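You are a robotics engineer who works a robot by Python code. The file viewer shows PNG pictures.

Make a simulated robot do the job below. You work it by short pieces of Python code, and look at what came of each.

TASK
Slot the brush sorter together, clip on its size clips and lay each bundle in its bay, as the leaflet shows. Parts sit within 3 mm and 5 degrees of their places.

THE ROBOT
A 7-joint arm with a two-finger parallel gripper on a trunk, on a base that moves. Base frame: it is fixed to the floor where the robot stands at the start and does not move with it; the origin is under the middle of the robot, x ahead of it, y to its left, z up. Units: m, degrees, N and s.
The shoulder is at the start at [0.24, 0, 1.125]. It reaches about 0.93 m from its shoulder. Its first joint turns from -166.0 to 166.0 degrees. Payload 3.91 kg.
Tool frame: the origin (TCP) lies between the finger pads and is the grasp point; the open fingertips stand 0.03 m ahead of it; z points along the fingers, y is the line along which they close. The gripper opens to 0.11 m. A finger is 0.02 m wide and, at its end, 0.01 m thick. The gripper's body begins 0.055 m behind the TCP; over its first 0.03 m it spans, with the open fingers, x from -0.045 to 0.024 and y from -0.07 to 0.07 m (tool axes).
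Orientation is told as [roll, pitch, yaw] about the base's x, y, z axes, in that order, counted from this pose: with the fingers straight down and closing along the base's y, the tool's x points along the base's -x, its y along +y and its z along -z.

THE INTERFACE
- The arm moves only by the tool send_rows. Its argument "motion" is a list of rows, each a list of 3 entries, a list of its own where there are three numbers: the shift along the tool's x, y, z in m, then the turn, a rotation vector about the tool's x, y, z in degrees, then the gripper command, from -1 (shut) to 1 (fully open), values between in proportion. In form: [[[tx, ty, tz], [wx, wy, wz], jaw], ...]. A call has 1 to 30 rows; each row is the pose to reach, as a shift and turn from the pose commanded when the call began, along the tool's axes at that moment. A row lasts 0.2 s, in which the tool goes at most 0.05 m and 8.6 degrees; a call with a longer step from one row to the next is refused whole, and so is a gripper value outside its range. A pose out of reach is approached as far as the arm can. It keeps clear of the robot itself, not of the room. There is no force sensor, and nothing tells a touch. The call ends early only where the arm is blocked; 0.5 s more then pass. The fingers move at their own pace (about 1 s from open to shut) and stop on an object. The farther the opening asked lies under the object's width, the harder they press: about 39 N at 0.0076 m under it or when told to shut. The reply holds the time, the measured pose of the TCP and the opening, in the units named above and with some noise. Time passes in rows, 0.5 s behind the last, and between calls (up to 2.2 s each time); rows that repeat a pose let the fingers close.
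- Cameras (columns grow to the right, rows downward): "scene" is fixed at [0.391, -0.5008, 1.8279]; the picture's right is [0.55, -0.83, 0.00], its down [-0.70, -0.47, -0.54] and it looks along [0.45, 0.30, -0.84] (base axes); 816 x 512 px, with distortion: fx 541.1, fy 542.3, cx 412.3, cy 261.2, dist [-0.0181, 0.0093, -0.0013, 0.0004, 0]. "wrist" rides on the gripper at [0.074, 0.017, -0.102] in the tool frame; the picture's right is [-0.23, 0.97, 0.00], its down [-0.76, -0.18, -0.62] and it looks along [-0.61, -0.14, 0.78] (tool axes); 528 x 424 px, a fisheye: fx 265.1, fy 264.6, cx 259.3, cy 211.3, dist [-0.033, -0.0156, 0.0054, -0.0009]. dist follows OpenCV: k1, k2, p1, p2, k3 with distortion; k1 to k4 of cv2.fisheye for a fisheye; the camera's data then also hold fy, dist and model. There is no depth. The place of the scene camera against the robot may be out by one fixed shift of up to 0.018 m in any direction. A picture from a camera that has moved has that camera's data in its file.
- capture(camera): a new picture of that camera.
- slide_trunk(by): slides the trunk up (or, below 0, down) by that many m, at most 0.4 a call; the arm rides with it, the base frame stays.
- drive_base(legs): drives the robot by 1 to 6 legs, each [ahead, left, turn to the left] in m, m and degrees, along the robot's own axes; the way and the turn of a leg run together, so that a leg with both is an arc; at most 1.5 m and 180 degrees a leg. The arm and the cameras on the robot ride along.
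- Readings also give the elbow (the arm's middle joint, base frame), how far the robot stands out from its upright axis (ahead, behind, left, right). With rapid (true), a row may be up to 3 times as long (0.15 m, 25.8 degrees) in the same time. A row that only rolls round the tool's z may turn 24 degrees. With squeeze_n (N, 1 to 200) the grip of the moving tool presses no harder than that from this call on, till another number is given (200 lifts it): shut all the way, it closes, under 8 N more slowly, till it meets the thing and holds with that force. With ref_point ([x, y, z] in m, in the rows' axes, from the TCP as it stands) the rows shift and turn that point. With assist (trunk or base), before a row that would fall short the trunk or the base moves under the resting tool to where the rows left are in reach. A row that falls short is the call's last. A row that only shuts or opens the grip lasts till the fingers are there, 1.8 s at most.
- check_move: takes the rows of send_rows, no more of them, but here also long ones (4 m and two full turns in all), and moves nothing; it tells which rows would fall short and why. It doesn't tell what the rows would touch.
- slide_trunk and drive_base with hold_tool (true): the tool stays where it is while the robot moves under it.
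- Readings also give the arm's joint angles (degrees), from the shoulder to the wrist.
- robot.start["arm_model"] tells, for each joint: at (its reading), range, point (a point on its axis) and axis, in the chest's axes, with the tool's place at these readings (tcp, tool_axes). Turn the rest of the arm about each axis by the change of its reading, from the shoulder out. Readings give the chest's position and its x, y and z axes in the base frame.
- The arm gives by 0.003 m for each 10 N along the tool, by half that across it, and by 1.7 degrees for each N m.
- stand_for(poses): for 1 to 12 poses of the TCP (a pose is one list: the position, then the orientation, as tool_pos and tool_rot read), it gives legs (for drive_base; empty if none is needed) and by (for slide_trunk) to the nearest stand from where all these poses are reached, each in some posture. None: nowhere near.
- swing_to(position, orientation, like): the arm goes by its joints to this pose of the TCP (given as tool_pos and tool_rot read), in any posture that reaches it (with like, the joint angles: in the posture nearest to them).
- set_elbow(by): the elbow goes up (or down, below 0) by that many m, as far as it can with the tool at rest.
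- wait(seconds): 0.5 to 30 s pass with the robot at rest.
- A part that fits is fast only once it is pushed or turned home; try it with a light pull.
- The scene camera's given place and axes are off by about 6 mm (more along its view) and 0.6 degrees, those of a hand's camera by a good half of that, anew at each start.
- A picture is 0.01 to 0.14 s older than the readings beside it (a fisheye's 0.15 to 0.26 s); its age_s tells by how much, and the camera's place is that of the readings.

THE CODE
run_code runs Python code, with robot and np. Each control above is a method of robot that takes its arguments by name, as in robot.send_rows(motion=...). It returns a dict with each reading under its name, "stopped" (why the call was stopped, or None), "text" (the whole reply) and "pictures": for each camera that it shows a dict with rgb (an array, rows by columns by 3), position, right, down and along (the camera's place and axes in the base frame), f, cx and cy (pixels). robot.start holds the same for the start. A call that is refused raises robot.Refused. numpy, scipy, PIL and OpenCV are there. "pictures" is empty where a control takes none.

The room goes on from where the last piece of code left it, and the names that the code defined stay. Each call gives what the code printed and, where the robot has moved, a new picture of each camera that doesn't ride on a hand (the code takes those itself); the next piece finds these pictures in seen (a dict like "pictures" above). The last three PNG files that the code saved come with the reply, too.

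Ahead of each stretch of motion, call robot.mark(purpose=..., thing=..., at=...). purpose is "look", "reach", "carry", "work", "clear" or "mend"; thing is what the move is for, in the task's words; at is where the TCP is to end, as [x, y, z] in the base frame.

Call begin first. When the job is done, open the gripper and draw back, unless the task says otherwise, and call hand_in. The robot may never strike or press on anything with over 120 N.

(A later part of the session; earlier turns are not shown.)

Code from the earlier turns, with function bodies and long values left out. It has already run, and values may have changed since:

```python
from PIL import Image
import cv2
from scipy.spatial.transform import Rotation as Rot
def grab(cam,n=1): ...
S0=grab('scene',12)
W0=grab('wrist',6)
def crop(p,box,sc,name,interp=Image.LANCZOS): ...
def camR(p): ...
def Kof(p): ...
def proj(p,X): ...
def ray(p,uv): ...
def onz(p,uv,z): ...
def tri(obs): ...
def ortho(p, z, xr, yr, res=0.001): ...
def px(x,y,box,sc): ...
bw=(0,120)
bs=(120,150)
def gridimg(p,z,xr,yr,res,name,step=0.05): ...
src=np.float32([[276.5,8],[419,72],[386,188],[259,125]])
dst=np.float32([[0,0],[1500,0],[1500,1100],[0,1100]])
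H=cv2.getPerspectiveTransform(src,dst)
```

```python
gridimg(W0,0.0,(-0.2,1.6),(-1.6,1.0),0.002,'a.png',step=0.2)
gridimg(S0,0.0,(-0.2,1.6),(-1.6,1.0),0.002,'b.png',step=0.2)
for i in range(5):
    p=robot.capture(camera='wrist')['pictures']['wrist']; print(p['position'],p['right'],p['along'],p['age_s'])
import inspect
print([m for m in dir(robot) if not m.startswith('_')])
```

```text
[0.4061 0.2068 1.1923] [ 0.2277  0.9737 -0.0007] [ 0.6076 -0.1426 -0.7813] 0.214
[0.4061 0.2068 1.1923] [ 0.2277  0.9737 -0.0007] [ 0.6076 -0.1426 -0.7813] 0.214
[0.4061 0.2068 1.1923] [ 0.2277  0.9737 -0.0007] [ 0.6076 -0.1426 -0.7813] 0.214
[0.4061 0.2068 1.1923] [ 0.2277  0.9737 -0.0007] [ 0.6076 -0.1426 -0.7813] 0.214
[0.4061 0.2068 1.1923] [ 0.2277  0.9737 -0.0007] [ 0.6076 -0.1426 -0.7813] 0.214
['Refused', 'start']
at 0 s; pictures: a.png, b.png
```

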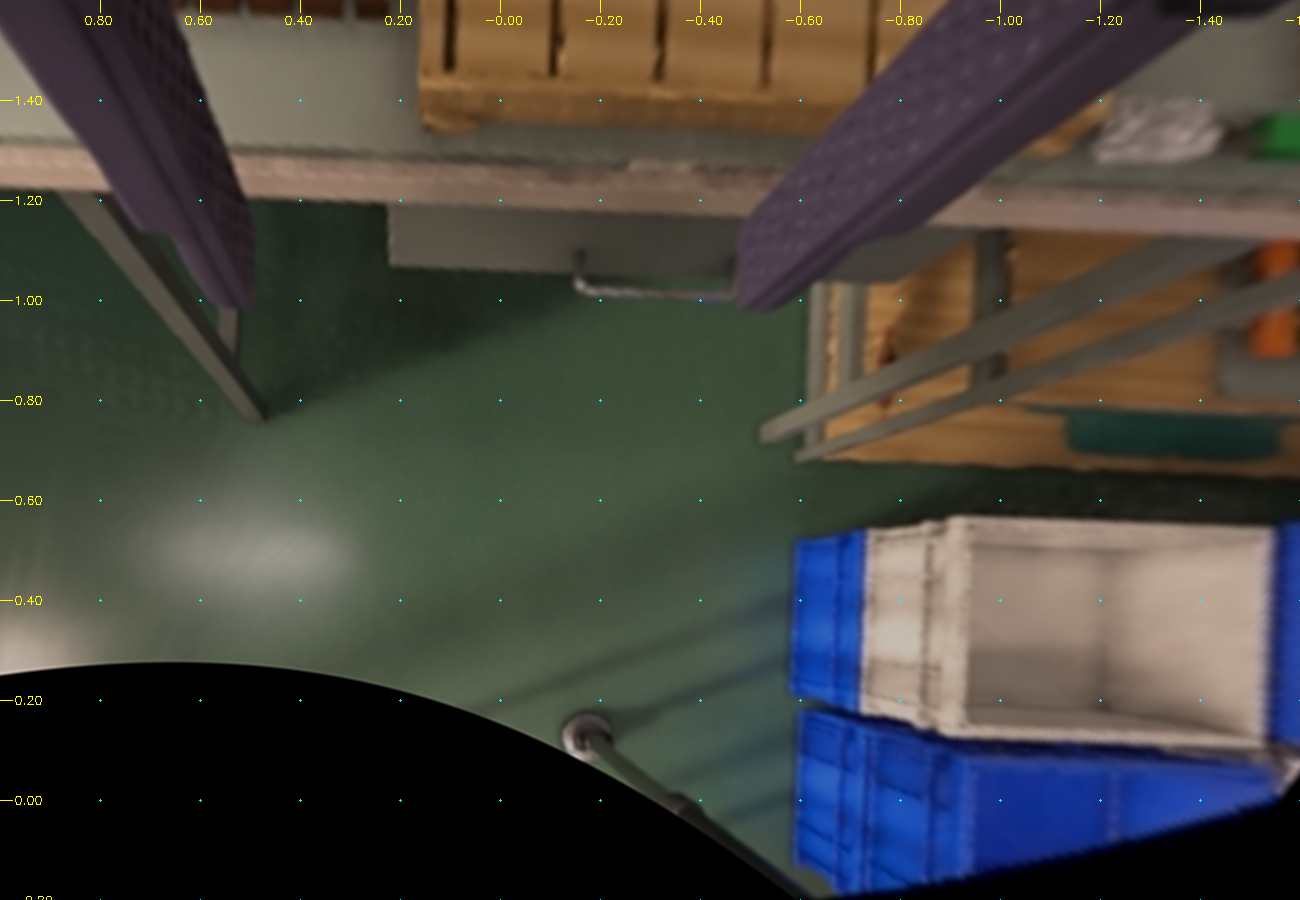

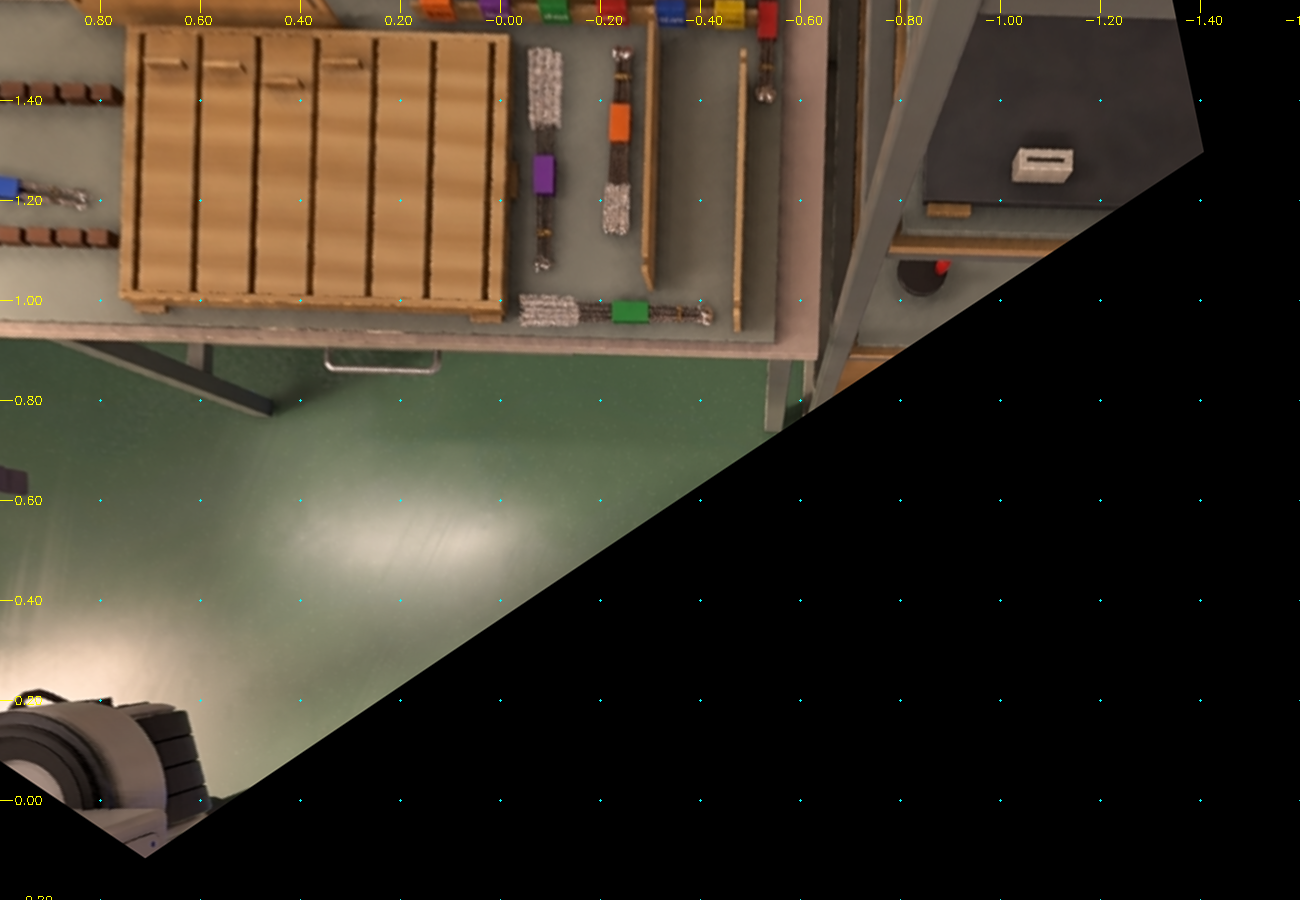

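```python
crop(W0,(0,0,300,160),5,'a.png')
crop(S0,(0,140,200,512),3.5,'b.png')
P=[[1.27,-0.39,0.84,0,0,90],[1.06,0.05,0.84,0,0,90],[0.877,0.175,0.87,0,0,0],[0.87,-0.21,0.87,0,0,0],[0.85,-0.49,0.84,0,0,0]]
try:
    r=robot.stand_for(poses=P); print(r['text'])
except Exception as e: print(e)
P2=[[1.14,-0.25,0.84,0,0,90],[1.06,-0.48,0.82,0,0,90],[0.745,0.14,0.87,0,0,90],[0.74,-0.18,0.87,0,0,90],[0.74,-0.02,0.95,0,0,90]]
try:
    r=robot.stand_for(poses=P2); print(r['text'])
    r=robot.stand_for(poses=P+P2); print(r['text'])
except Exception as e: print(e)
```

```text
legs: [[0.525, -0.15, 0.0]]
by: -0.3
legs: [[0.375, -0.075, 0.0], [0.0, 0.0, -15.0]]
by: -0.3
legs: None
by: None
at 0 s; pictures: scene, a.png, b.png
```

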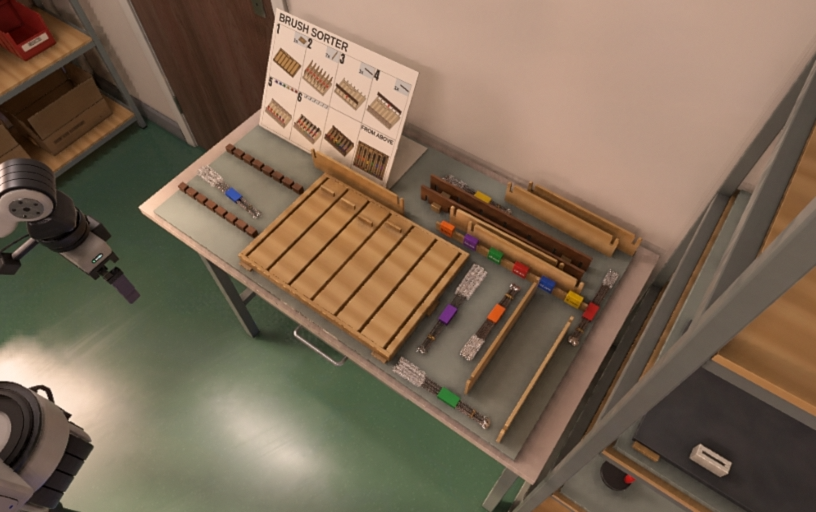

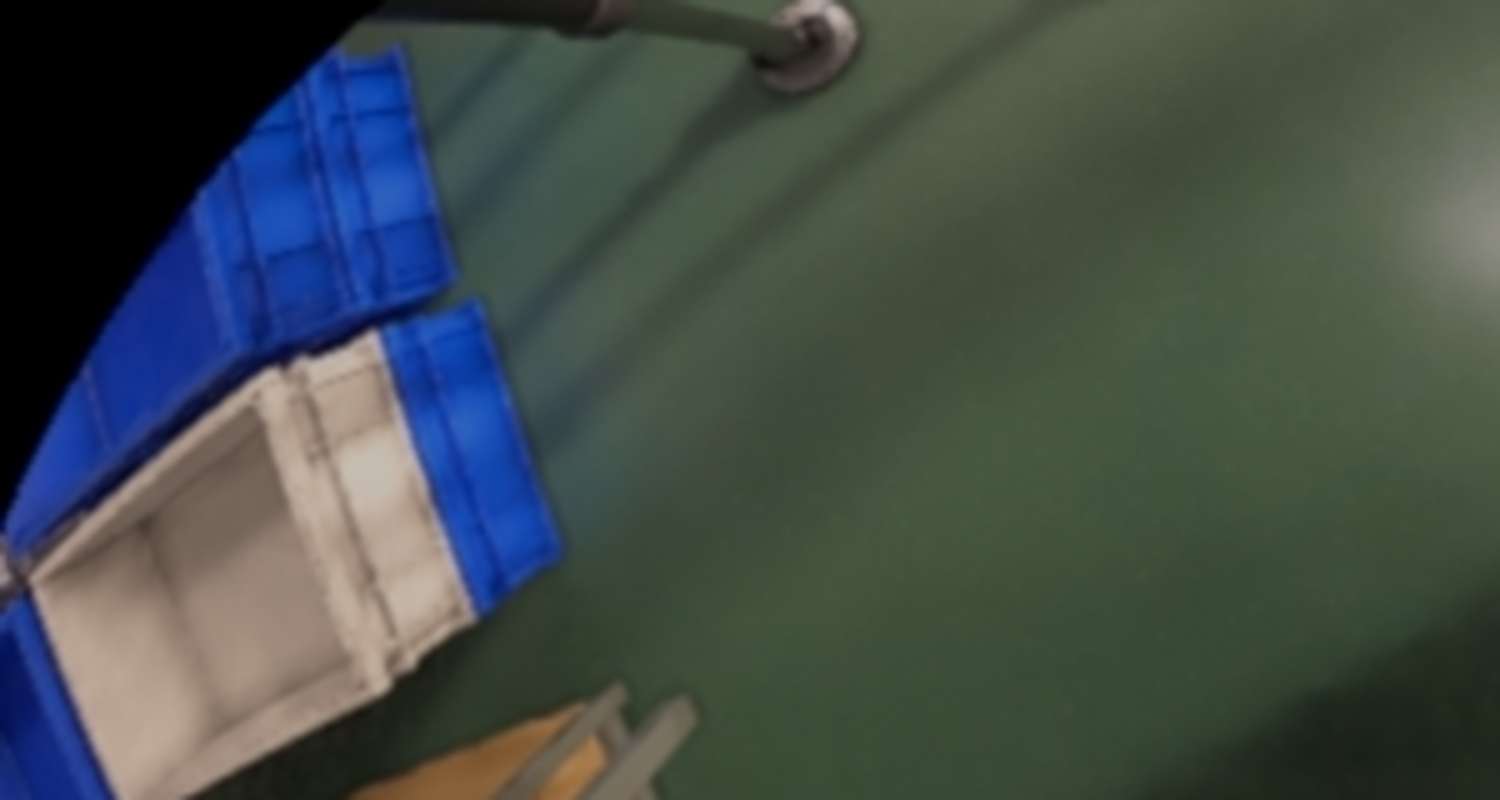

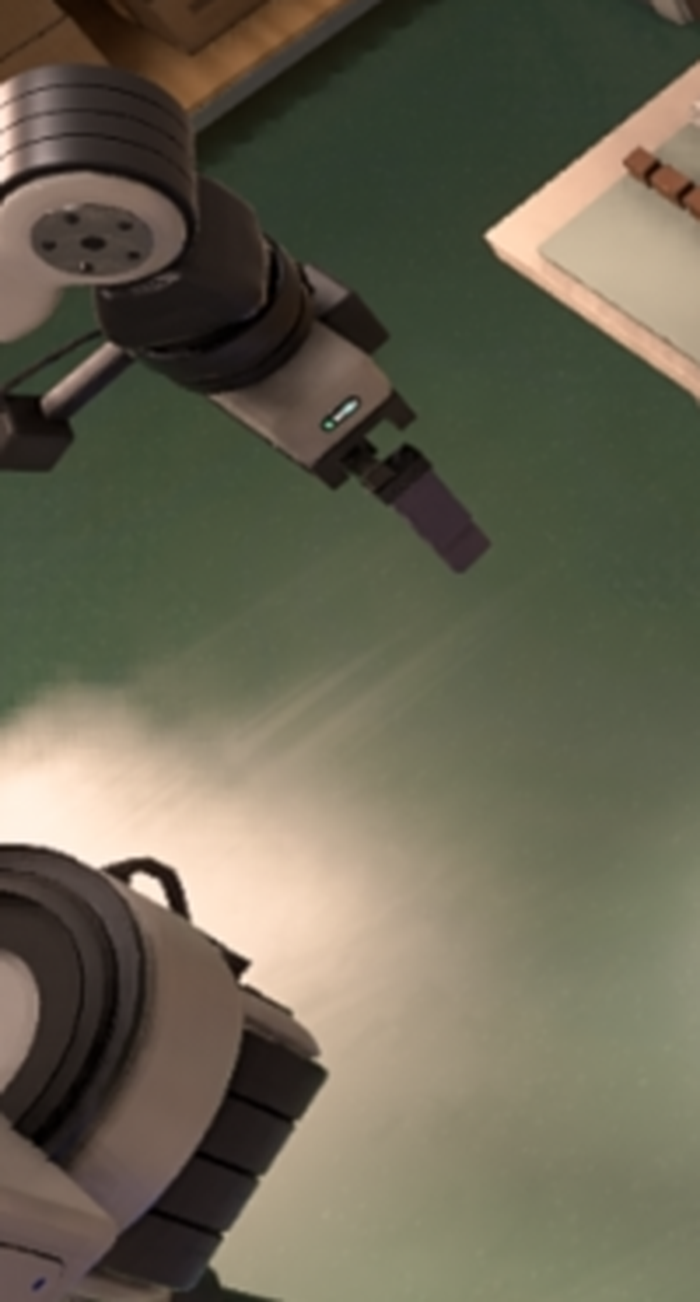

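```python
from scipy.optimize import least_squares
AM=robot.start['arm_model']
q0=np.array(AM['at']); RNG=np.array(AM['range']); PT=np.array(AM['point']); AX=np.array(AM['axis']); AX/=np.linalg.norm(AX,axis=1)[:,None]
TA=np.array(AM['tool_axes']).T
R0=np.diag([-1.,1,-1])
def rpy2R(rpy): return Rot.from_euler('xyz',rpy,degrees=True).as_matrix()@R0
def R2rpy(R): return Rot.from_matrix(R@R0.T).as_euler('xyz',degrees=True)
def fk(q,full=False):
    R=np.eye(3); t=np.zeros(3); pts=[]
    for i in range(7):
        pts.append(R@PT[i]+t)
        Ri=Rot.from_rotvec(AX[i]*np.radians(q[i]-q0[i])).as_matrix()
        t=t+R@(PT[i]-Ri@PT[i]); R=R@Ri
    p=R@np.array(AM['tcp'])+t
    return (p,R@TA,np.array(pts)) if full else (p,R@TA)
def ik(p,rpy,stand,cz,qi):
    Rb=Rot.from_euler('z',stand[2],degrees=True).as_matrix(); c=np.array([stand[0],stand[1],0])+Rb@[0.1405,0,0]+[0,0,cz]
    pl=Rb.T@(np.array(p)-c); Rl=Rb.T@rpy2R(rpy)
    def f(q):
        a,b=fk(q); return np.r_[(a-pl)*1000,Rot.from_matrix(b@Rl.T).as_rotvec()*300,(q-qi)*0.003]
    s=least_squares(f,np.clip(qi,RNG[:,0]+1,RNG[:,1]-1),bounds=(RNG[:,0],RNG[:,1]),max_nfev=60)
    a,b,pts=fk(s.x,True)
    return s.x,np.linalg.norm(s.fun[:6]),Rb@pts[3]+c
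poses={'D1':[1.06,0.1,0.84,0,0,90],'g1':[0.88,0.175,0.87,0,0,0],'g4':[0.875,-0.02,0.87,0,0,0],'g7':[0.87,-0.21,0.87,0,0,0],'g7up':[0.87,-0.21,0.97,0,0,0],'D7':[0.85,-0.49,0.84,0,0,0],'D4':[1.12,-0.27,0.84,0,0,90],'D2':[1.235,-0.36,0.84,0,0,90],'D3':[1.27,-0.39,0.84,0,0,90],'R2':[1.18,-0.25,0.84,0,0,90],'front':[0.745,-0.02,0.88,0,0,90],'frontup':[0.745,-0.02,0.96,0,0,90],'c6':[0.74,-0.18,0.88,0,0,90],'cy':[1.06,-0.48,0.82,0,0,90]}
for stand,cz in [((0.30,-0.12,0),1.126),((0.37,-0.15,-10),1.126),((0.24,-0.12,0),1.126)]:
    print(stand,cz)
    for k,v in poses.items():
        q,e,el=ik(v[:3],v[3:],stand,cz,np.array([-60,105,70,110,70,100,100.]))
        print('  ',k,np.round(q),round(e,1),el.round(2))
```

```text
(0.3, -0.12, 0) 1.126
   D1 [-67.  85.  96.  87.  95.  83.  69.] 0.0 [0.71 0.2  1.09]
   g1 [-98.  90.  98. 114.  93.  83. 164.] 0.0 [0.53 0.24 1.12]
   g4 [-83.  85.  97. 133.  98.  88. 130.] 0.0 [0.62 0.23 1.09]
   g7 [-52.  88.  98. 134.  97.  85.  97.] 0.0 [0.79 0.14 1.11]
   g7up [-52.  96.  84. 134.  81.  90.  98.] 0.0 [0.79 0.14 1.17]
   D7 [ -2.  93. 104. 106.  91.  76.  76.] 0.0 [ 0.9  -0.14  1.13]
   D4 [-25.  83.  94.  78.  96.  85.  36.] 0.0 [ 0.88 -0.    1.08]
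   D2 [13. 83. 84. 11. 97. 83. 65.] 13.1 [ 0.88 -0.24  1.09]
   D3 [15. 83. 87. 11. 95. 79. 64.] 48.6 [ 0.88 -0.24  1.09]
   R2 [-19.  84.  93.  60.  94.  84.  48.] 0.0 [ 0.89 -0.04  1.08]
   front [-89. 123. 113. 147.  85.  52.  42.] 33.8 [0.58 0.19 1.31]
   frontup [-102.  124.   90.  147.   66.   64.   52.] 34.2 [0.51 0.18 1.33]
   c6 [-48. 119. 112. 147.  85.  56.  -0.] 49.5 [0.78 0.1  1.29]
   cy [ 1. 82. 94. 67. 96. 83. 22.] 0.0 [ 0.9  -0.16  1.07]
(0.37, -0.15, -10) 1.126
   D1 [-90.  85.  97.  93.  95.  83.  76.] 0.0 [0.71 0.15 1.09]
   g1 [-117.   97.  103.  114.   90.   76.  172.] 15.8 [0.53 0.16 1.16]
   g4 [-111.   93.  101.  138.   96.   81.  142.] 0.0 [0.57 0.17 1.14]
   g7 [-77.  98. 104. 147.  97.  76. 101.] 2.9 [0.78 0.13 1.17]
   g7up [-82. 113.  85. 147.  73.  73. 107.] 3.2 [0.74 0.11 1.27]
   D7 [-22.  85. 101. 125. 100.  84.  66.] 0.0 [ 0.96 -0.15  1.09]
   D4 [-51.  83.  95.  98.  98.  86.  32.] 0.0 [0.9  0.01 1.08]
   D2 [-26.  84.  93.  61.  94.  84.  44.] 0.0 [ 0.96 -0.13  1.08]
   D3 [-15.  84.  93.  42.  92.  84.  52.] 0.0 [ 0.97 -0.2   1.09]
   R2 [-47.  84.  95.  84.  96.  85.  42.] 0.0 [ 0.91 -0.01  1.08]
   front [-123.  124.  115.  147.   84.   50.   68.] 39.7 [0.51 0.1  1.32]
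   frontup [-137.  124.   90.  147.   65.   64.   77.] 40.1 [0.45 0.07 1.33]
   c6 [-73. 124. 121. 147.  79.  48.  25.] 109.8 [0.77 0.07 1.31]
   cy [-25.  79.  94.  93. 102.  87.  11.] 0.0 [ 0.96 -0.13  1.05]
(0.24, -0.12, 0) 1.126
   D1 [-57.  84.  95.  72.  94.  83.  75.] 0.0 [0.71 0.16 1.09]
   g1 [-88.  89.  97. 104.  92.  84. 164.] 0.0 [0.53 0.24 1.12]
   g4 [-76.  85.  96. 122.  97.  88. 133.] 0.0 [0.6  0.22 1.09]
   g7 [-49.  88.  97. 123.  96.  85. 105.] 0.0 [0.74 0.13 1.11]
   g7up [-49.  95.  85. 124.  83.  91. 105.] 0.0 [0.74 0.13 1.16]
   D7 [ -2.  93. 104.  97.  89.  76.  86.] 0.0 [ 0.84 -0.14  1.13]
   D4 [-16.  84.  93.  59.  94.  84.  47.] 0.0 [ 0.83 -0.05  1.08]
   D2 [12. 83. 86. 11. 96. 78. 67.] 60.1 [ 0.82 -0.23  1.09]
   D3 [13. 84. 86. 11. 96. 74. 65.] 95.5 [ 0.82 -0.24  1.09]
   R2 [-3. 84. 92. 28. 91. 84. 66.] 0.0 [ 0.84 -0.13  1.09]
   front [-93.  87.  98. 145.  98.  88.  38.] 0.0 [0.49 0.24 1.1 ]
   frontup [-93.  95.  83. 145.  82.  90.  38.] 0.0 [0.49 0.24 1.16]
   c6 [-60.  94. 100. 147.  96.  81.   3.] 2.2 [0.69 0.17 1.14]
   cy [ 8. 82. 93. 46. 94. 82. 35.] 0.0 [ 0.83 -0.21  1.07]
at 0 s; pictures: none, as the robot has not moved
```

```python
print('handle',tri([(S0,px(678,1070,(160,120),5)),(W0,px(768,183,bw,3.5))]))
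ba=(400,150)
zt=0.777
for nm,uv in [('D2 bot L',(630,298)),('D2 bot R',(1268,642)),('D3 bot R',(1392,638)),('R1 bot L',(125,292)),('table BR',(1555,632)),('D5 botR',(1082,860)),('R2 bot R',(1118,725))]:
    print(nm,onz(S0,px(*uv,ba,6),zt))
for nm,uv in [('D2 top L',(658,197)),('D2 top R',(1303,535)),('D3 top R',(1442,528)),('D3 top L',(785,190)),('R1 top L',(132,213))]:
    print(nm,[onz(S0,px(*uv,ba,6),z)[0] for z in (0.83,0.84,0.85)])
```

```text
handle (array([0.6955, 0.0409, 0.6448]), [array([-0.4,  1.5]), array([0.8, 1.3])])
D2 bot L [[ 1.2364 -0.2139  0.777 ]]
D2 bot R [[ 1.2227 -0.502   0.777 ]]
D3 bot R [[ 1.2513 -0.5416  0.777 ]]
R1 bot L [[ 1.1225 -0.0373  0.777 ]]
table BR [[ 1.2892 -0.5936  0.777 ]]
D5 botR [[ 1.0931 -0.482   0.777 ]]
R2 bot R [[ 1.1553 -0.4689  0.777 ]]
D2 top L [array([ 1.2462, -0.2128,  0.83  ]), array([ 1.2377, -0.2157,  0.84  ]), array([ 1.2291, -0.2186,  0.85  ])]
D2 top R [array([ 1.2335, -0.4942,  0.83  ]), array([ 1.225 , -0.4943,  0.84  ]), array([ 1.2166, -0.4944,  0.85  ])]
D3 top R [array([ 1.2657, -0.5368,  0.83  ]), array([ 1.2569, -0.5365,  0.84  ]), array([ 1.2482, -0.5361,  0.85  ])]
D3 top L [array([ 1.2781, -0.2538,  0.83  ]), array([ 1.2692, -0.2563,  0.84  ]), array([ 1.2603, -0.2588,  0.85  ])]
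R1 top L [array([ 1.1213, -0.0406,  0.83  ]), array([ 1.1139, -0.0453,  0.84  ]), array([ 1.1066, -0.0499,  0.85  ])]
at 0 s; pictures: none, as the robot has not moved
```

```python
LOG=[]
def rd(r):
    global last
    last=r; LOG.append({k:v for k,v in r.items() if k not in('pictures',)})
    print('t',r['t'],'stop',r['stopped'],'pos',r['tool_pos'],'rot',r['tool_rot'],'w',r['width'],'q',r['joint angles'],'base',r['robot x, y, heading'],'chest z',r['chest position'][2])
    return r
robot.mark(purpose='reach',thing='divider',at=[0.81,0.04,1.09])
r=rd(robot.drive_base(legs=[[0.33,-0.15,0]]))
print(r['text'])
W1=grab('wrist',4)
print({k:v for k,v in W1.items() if k not in('rgb','rgbf')})
crop(W1,(0,0,528,424),3,'a.png')
```

```text
t 2.6 stop None pos [0.8061, 0.0397, 1.0895] rot [0.0, 0.0, 0.3] w 0.1101 q [-104.4, 95.3, 60.7, 133.5, 65.1, 106.9, 145.8] base [0.3234, -0.1484, 0.3] chest z 1.1257
t: 2.6
tool_pos: [0.8061, 0.0397, 1.0895]
tool_rot: [0.0, 0.0, 0.3]
width: 0.1101
joint angles: [-104.4, 95.3, 60.7, 133.5, 65.1, 106.9, 145.8]
elbow: [0.5057, 0.2032, 1.1796]
trunk travel left (down, up): [-0.64, 0.042]
robot x, y, heading: [0.3234, -0.1484, 0.3]
stands out: [0.531, 0.34, 0.426, 0.34]
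chest position: [0.4659, -0.1496, 1.1257]
chest axes: [[1.0, 0.0044, -0.0002], [-0.0044, 1.0, 0.0], [0.0002, 0.0, 1.0]]
{'position': array([0.7326, 0.0576, 1.1919]), 'right': array([0.2241, 0.9745, 0.0009]), 'down': array([ 0.7616, -0.1758,  0.6237]), 'along': array([ 0.608 , -0.1391, -0.7816]), 'f': 265.1, 'cx': 259.3, 'cy': 211.3, 'fy': 264.6, 'dist': array([-0.033 , -0.0156,  0.0054, -0.0009]), 'model': 'fisheye', 'age_s': 0.221, 'r': {'stopped': None, 'taken': ''}}
at 3 s; pictures: scene, a.png
```

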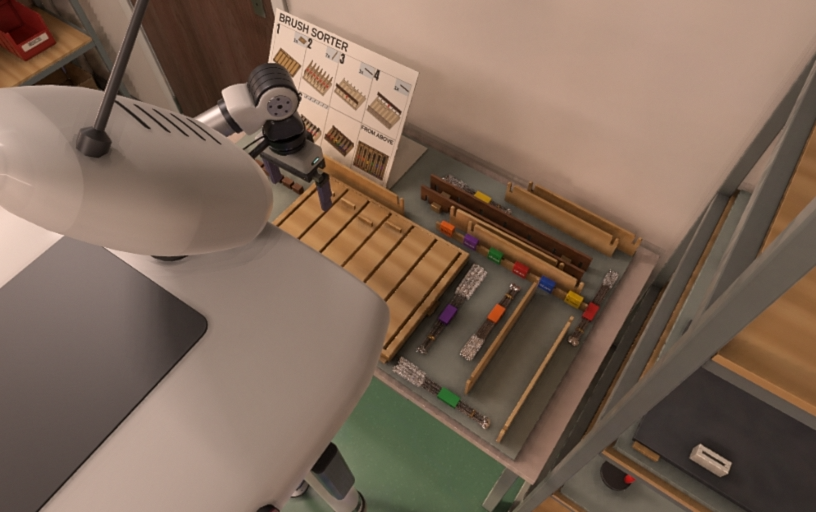

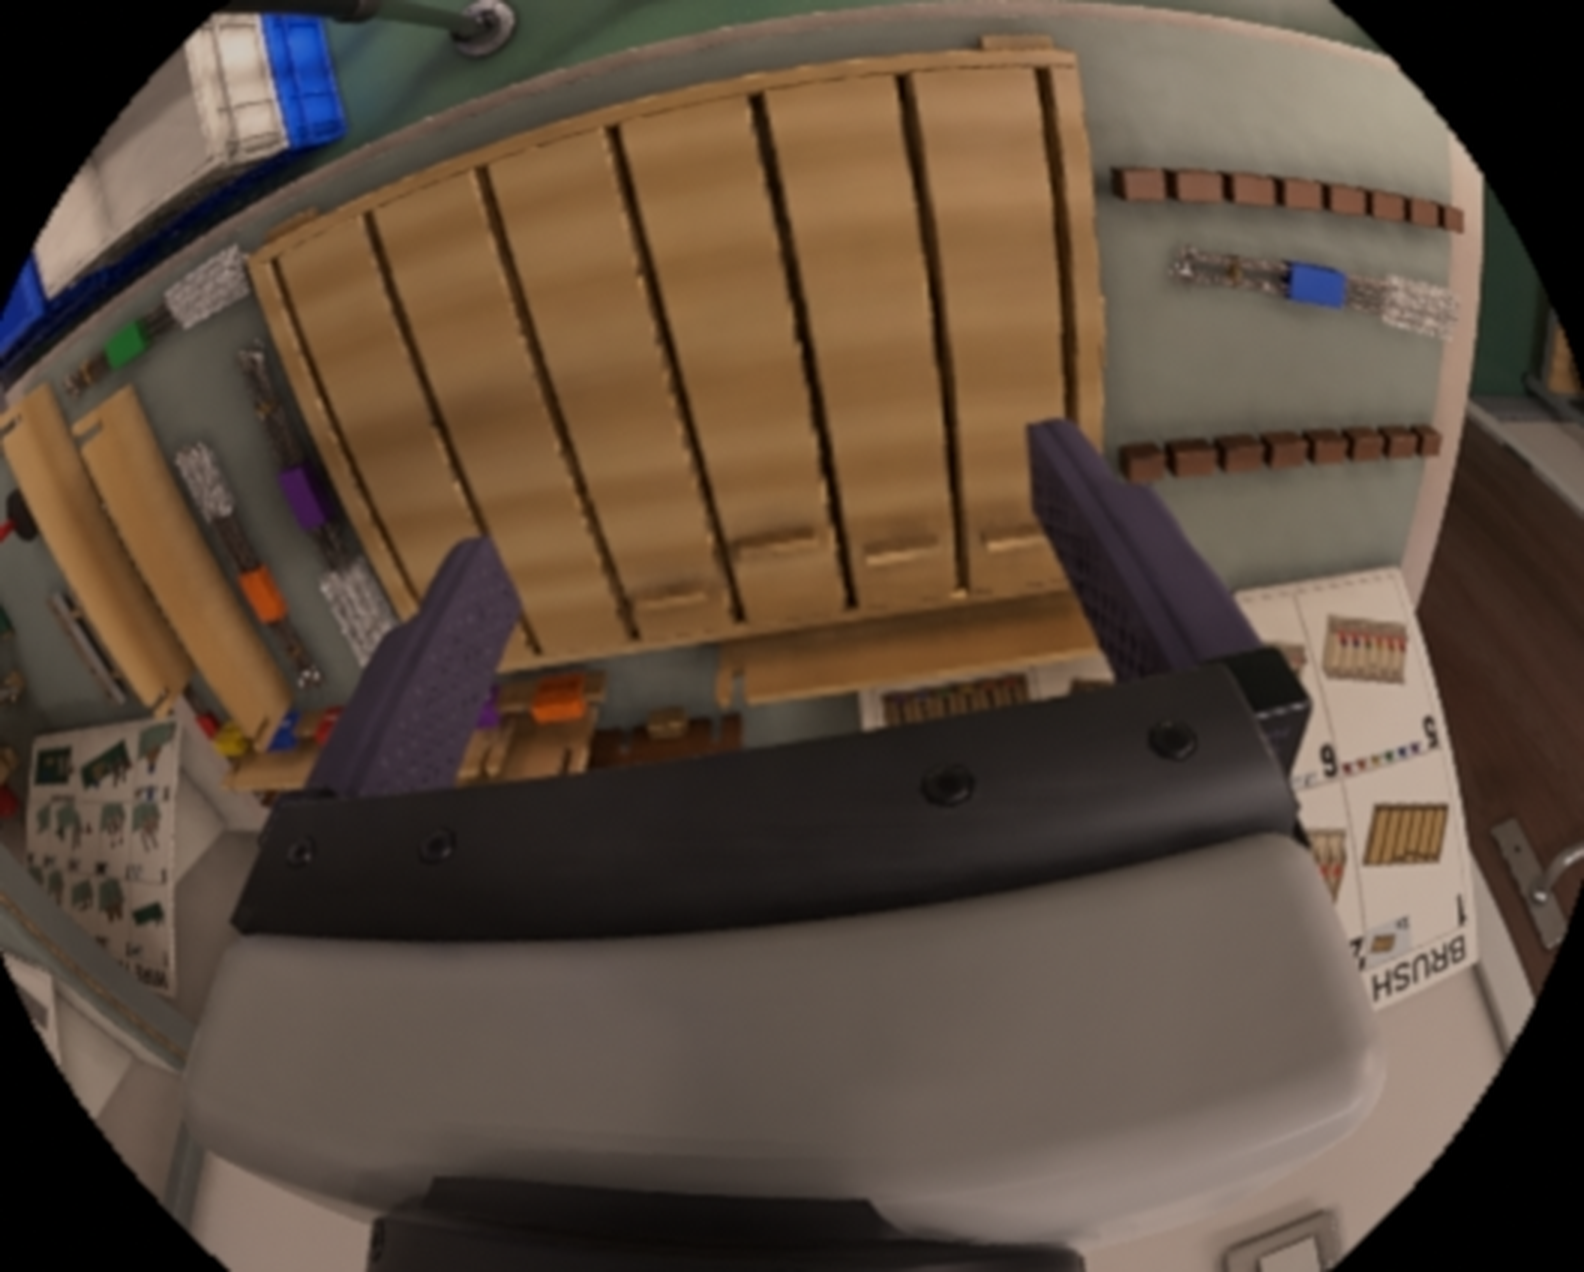

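```python
bc=(160,120)
pairs={'g1f':((433,680),(1043,68)),'g2f':((540,750),(902,75)),'g3f':((646,825),(755,93)),'g4f':((758,900),(611,125)),'g5f':((876,978),(479,167)),'g6f':((998,1060),(366,213)),'g7f':((1126,1143),(273,260)),
'g3b':((1043,405),(851,607)),'g4b':((1153,467),(740,621)),'g5b':((1266,531),(634,638)),'g6b':((1382,596),(537,653)),'D1topR':((1210,392),(724,706)),'blue':((370,370),(1317,285)),'purple':((1440,968),(303,495))}
for k,(a,b) in pairs.items():
    print(k,tri([(S0,px(*a,bc,5)),(W1,px(*b,(0,0),3))]))
for k,a,b in [('g1f',(992,366),(1043,68)),('g2f',(873,382),(902,75)),('g3f',(757,396),(755,93)),('green',(258,437),(126,346))]:
    print('ww',k,tri([(W0,px(*a,bw,3.5)),(W1,px(*b,(0,0),3))]))

# ---------- motion helpers
from scipy.spatial.transform import Slerp
from scipy.ndimage import gaussian_filter1d
def jaw(w): return float(np.clip(2*w/0.11-1,-1,1))
class C: pass
cmd=C()
def sync():
    cmd.p=np.array(last['tool_pos'],float); cmd.R=rpy2R(last['tool_rot'])
sync(); cmd.j=1.0
def plan(wps,vmax=0.04,wmax=7.5,blend=0.5,jaw_to=None,jaw_span=(0,1),acc=0.35,endslow=None):
    # wps: list of (pos, rpy or R); returns list of (p,R,jaw)
    Ps=[cmd.p]+[np.array(w[0],float) for w in wps]
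    Rs=[cmd.R]+[(rpy2R(w[1]) if np.ndim(w[1])==1 else w[1]) for w in wps]
    vs=[ (w[2] if len(w)>2 else vmax) for w in wps]
    dp=[];dr=[]; ds=0.02; rv=np.zeros(3)
    S=[0]
    for i in range(len(wps)):
        ang=np.degrees(Rot.from_matrix(Rs[i+1]@Rs[i].T).magnitude())
        S.append(S[-1]+max(np.linalg.norm(Ps[i+1]-Ps[i])/vs[i],ang/wmax,1e-3))
    s=np.linspace(0,S[-1],max(int(S[-1]/ds),10)); ds=s[1]
    P=np.stack([np.interp(s,S,np.array(Ps)[:,k]) for k in range(3)],1)
    Q=Slerp(S,Rot.from_matrix(Rs))(np.clip(s,0,S[-1])).as_quat()
    for i in range(1,len(Q)):
        if Q[i]@Q[i-1]<0: Q[i]*=-1
    A=np.c_[P,Q]
    if blend>0 and len(wps)>1:
        n=min(int(4*blend/ds)+1,len(A)-1)
        B=np.r_[2*A[0]-A[n:0:-1],A,2*A[-1]-A[-2:-n-2:-1]]
        A=gaussian_filter1d(B,blend/ds,axis=0,mode='nearest')[n:-n]; A[-1]=np.r_[P[-1],Q[-1]]
    L=S[-1]; N=1
    while True:
        v=np.minimum(1,np.minimum(acc*np.arange(1,N+1),acc*np.arange(N,0,-1)))
        if v.sum()>=L: break
        N+=1
    u=np.cumsum(v)/v.sum(); out=[]
    for k,x in enumerate(u):
        a=np.array([np.interp(x*L,s,A[:,c]) for c in range(7)])
        j=cmd.j if jaw_to is None else cmd.j+(jaw_to-cmd.j)*float(np.clip(((k+1)/N-jaw_span[0])/(jaw_span[1]-jaw_span[0]),0,1))
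        out.append((a[:3],Rot.from_quat(a[3:]).as_matrix(),j))
    return out
def rows_of(tr):
    return [[[float(x) for x in cmd.R.T@(p-cmd.p)],[float(x) for x in Rot.from_matrix(cmd.R.T@R).as_rotvec(degrees=True)],float(j)] for p,R,j in tr]
def run(tr,**kw):
    while tr:
        part,tr=tr[:30],tr[30:]
        r=robot.send_rows(motion=rows_of(part),**kw); rd(r)
        cmd.p,cmd.R,cmd.j=np.array(part[-1][0]),part[-1][1],part[-1][2]
        e=np.array(r['tool_pos'])-cmd.p
        print('   rows',len(part),'err mm',(e*1000).round(1),'deg',(np.array(r['tool_rot'])-R2rpy(cmd.R)).round(2))
        if r['stopped']:
            print(r['text']); return r
    return r
def chk(tr):
    if len(tr)>30: tr=[tr[int(i)] for i in np.linspace(0,len(tr)-1,30)]
    print(robot.check_move(motion=rows_of(tr))['text'])
IM={'W0':W0,'W1':W1}
def shot(name,n=3):
    p=grab('wrist',n); p['tool_pos']=np.array(last['tool_pos']); p['tool_rot']=np.array(last['tool_rot']); p['width']=last['width']; p['cmdp']=cmd.p.copy(); p['cmdR']=cmd.R.copy(); p['q']=last['joint angles']; IM[name]=p; return p
W1.update(tool_pos=np.array(last['tool_pos']),tool_rot=np.array(last['tool_rot']),width=0.11)
W0.update(tool_pos=np.array(robot.start['tool_pos']),tool_rot=np.array(robot.start['tool_rot']),width=0.11)
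for nm,uv in [('leaf BL',(259,125)),('leaf BR',(386,188))]: print(nm,onz(S0,uv,0.777))
```

```text
g1f (array([0.7312, 0.1732, 0.8334]), [array([-2.4,  0. ]), array([-2.3,  2.4])])
g2f (array([0.7298, 0.1098, 0.8315]), [array([-2.5,  0.5]), array([-1.9,  3.2])])
g3f (array([0.7267, 0.0467, 0.8301]), [array([-2.5,  0.9]), array([-1.4,  3.5])])
g4f (array([ 0.7243, -0.0171,  0.8305]), [array([-2.5,  1.2]), array([-1.1,  3.8])])
g5f (array([ 0.7223, -0.0814,  0.8308]), [array([-2.6,  1.5]), array([-0.7,  4.1])])
g6f (array([ 0.7201, -0.1456,  0.8305]), [array([-2.7,  1.8]), array([-0.5,  4.1])])
g7f (array([ 0.7188, -0.2097,  0.8302]), [array([-2.8,  2.1]), array([-0.3,  4.2])])
g3b (array([1.0085, 0.0378, 0.8281]), [array([-0.4,  1.3]), array([0.6, 1.8])])
g4b (array([ 1.0058, -0.027 ,  0.8278]), [array([-0.6,  1.8]), array([0.8, 2.4])])
g5b (array([ 1.003 , -0.0918,  0.8293]), [array([-0.7,  1.9]), array([0.8, 2.5])])
g6b (array([ 1.0003, -0.1559,  0.8305]), [array([-0.9,  2.2]), array([0.8, 2.7])])
D1topR (array([ 1.033 , -0.0422,  0.8665]), [array([-0.3,  1.4]), array([0.8, 1.8])])
blue (array([0.8391, 0.3066, 0.8514]), [array([-1.8, -0.7]), array([-2.3,  0.7])])
purple (array([ 0.86  , -0.2713,  0.8162]), [array([-2.1,  2.8]), array([0.5, 3.8])])
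ww g1f (array([0.7273, 0.177 , 0.8304]), [array([0.6, 0.2]), array([-0.9, -0.3])])
ww g2f (array([0.7251, 0.113 , 0.8287]), [array([0.4, 0.1]), array([-0.6, -0.2])])
ww g3f (array([0.7216, 0.0487, 0.8282]), [array([0.5, 0.1]), array([-0.8, -0.1])])
ww green (array([ 0.7027, -0.3699,  0.8073]), [array([ 0.2, -0.1]), array([-0.3,  0.1])])
leaf BL [[1.0924 0.4764 0.777 ]]
leaf BR [[1.1019 0.0532 0.777 ]]
at 3 s; pictures: none, as the robot has not moved
```

```python
robot.mark(purpose='reach',thing='divider',at=[0.955,0.12,0.975])
tr=plan([([0.955,0.12,0.975],[0,-20,20])])
chk(tr)
run(tr)
p=shot('W2',4)
crop(p,(0,0,528,424),3,'a.png')
```

```text
every row is in reach
t 4.6 stop None pos [0.9551, 0.1212, 0.9749] rot [0.1, -19.9, 20.1] w 0.1101 q [-97.9, 88.6, 82.4, 122.3, 100.9, 82.8, 135.7] base [0.3238, -0.1486, 0.3] chest z 1.1256
   rows 8 err mm [ 0.1  1.2 -0.1] deg [0.1 0.1 0.1]
at 5 s; pictures: scene, a.png
```

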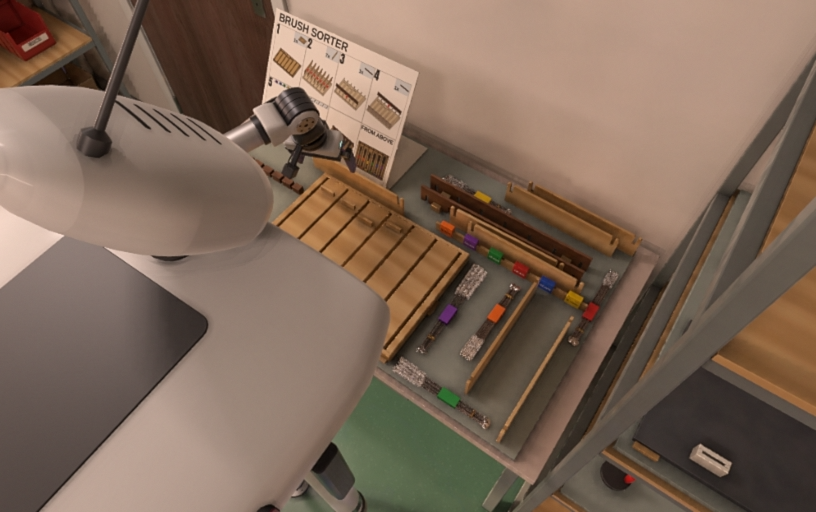

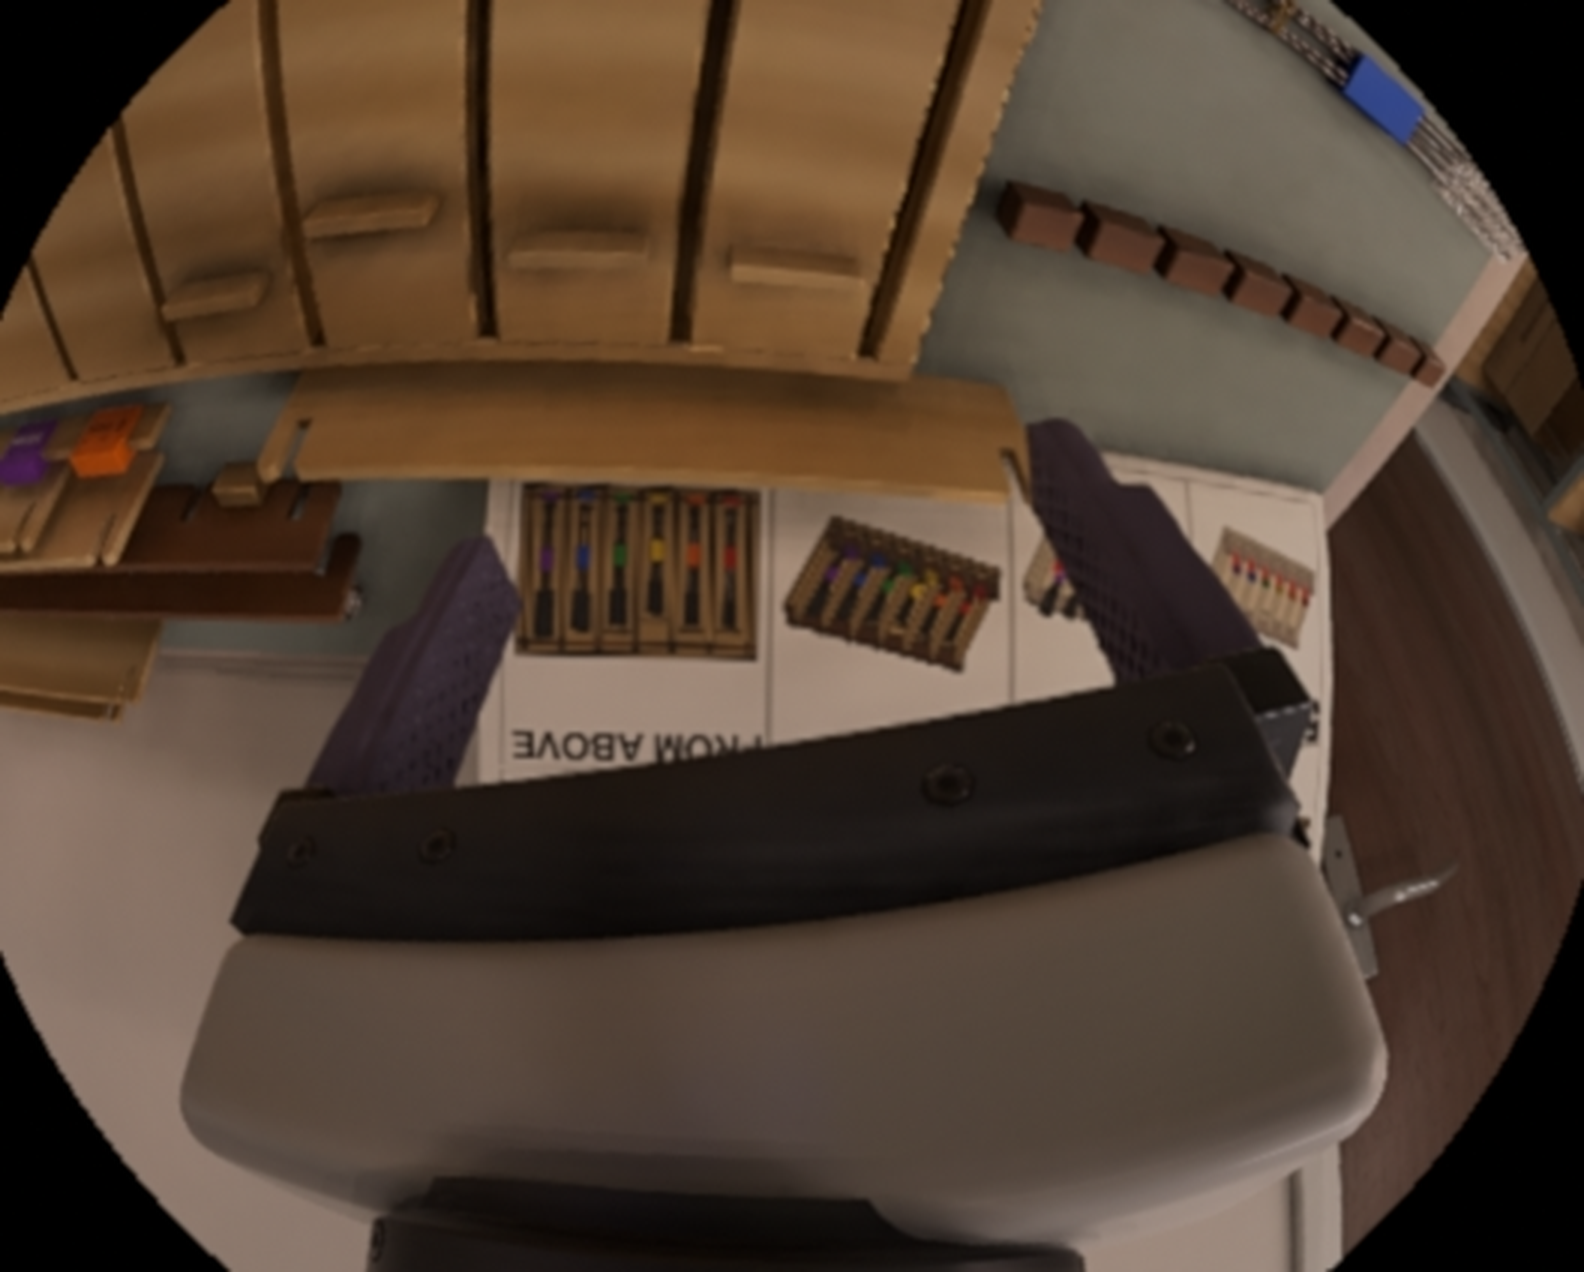

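```python
p=shot('W2',10)
def view(p,look,fov=30,size=(1200,900),up=(0,0,1),name=None,gain=1.0):
    # virtual pinhole view from the same centre
    a=np.array(look,float)-p['position']; a/=np.linalg.norm(a)
    r_=np.cross(a,up); r_/=np.linalg.norm(r_); d=np.cross(a,r_)
    f=size[0]/2/np.tan(np.radians(fov/2))
    U,V=np.meshgrid(np.arange(size[0])-size[0]/2,np.arange(size[1])-size[1]/2)
    D=a*f+U[...,None]*r_+V[...,None]*d
    uv=proj(p,p['position']+D.reshape(-1,3)).astype(np.float32)
    o=cv2.remap(p['rgbf'].astype(np.float32),uv[:,0].reshape(U.shape),uv[:,1].reshape(U.shape),cv2.INTER_LANCZOS4)
    o=np.clip(o*gain,0,255).astype(np.uint8)
    vp=dict(position=p['position'],right=r_,down=d,along=a,f=f,fy=f,cx=size[0]/2,cy=size[1]/2,dist=np.zeros(5),model='radial',rgb=o)
    if name: Image.fromarray(o).save(name)
    return vp
def at(p,uv): return p['position']+ray(p,uv)[0]
view(p,at(p,(213,190)),24,name='a.png',gain=1.7)
view(p,at(p,(297,197)),22,name='b.png',gain=1.7)
view(p,at(p,(50,175)),45,name='c.png',gain=1.7);
```

```text
at 5 s; pictures: a.png, b.png, c.png
```

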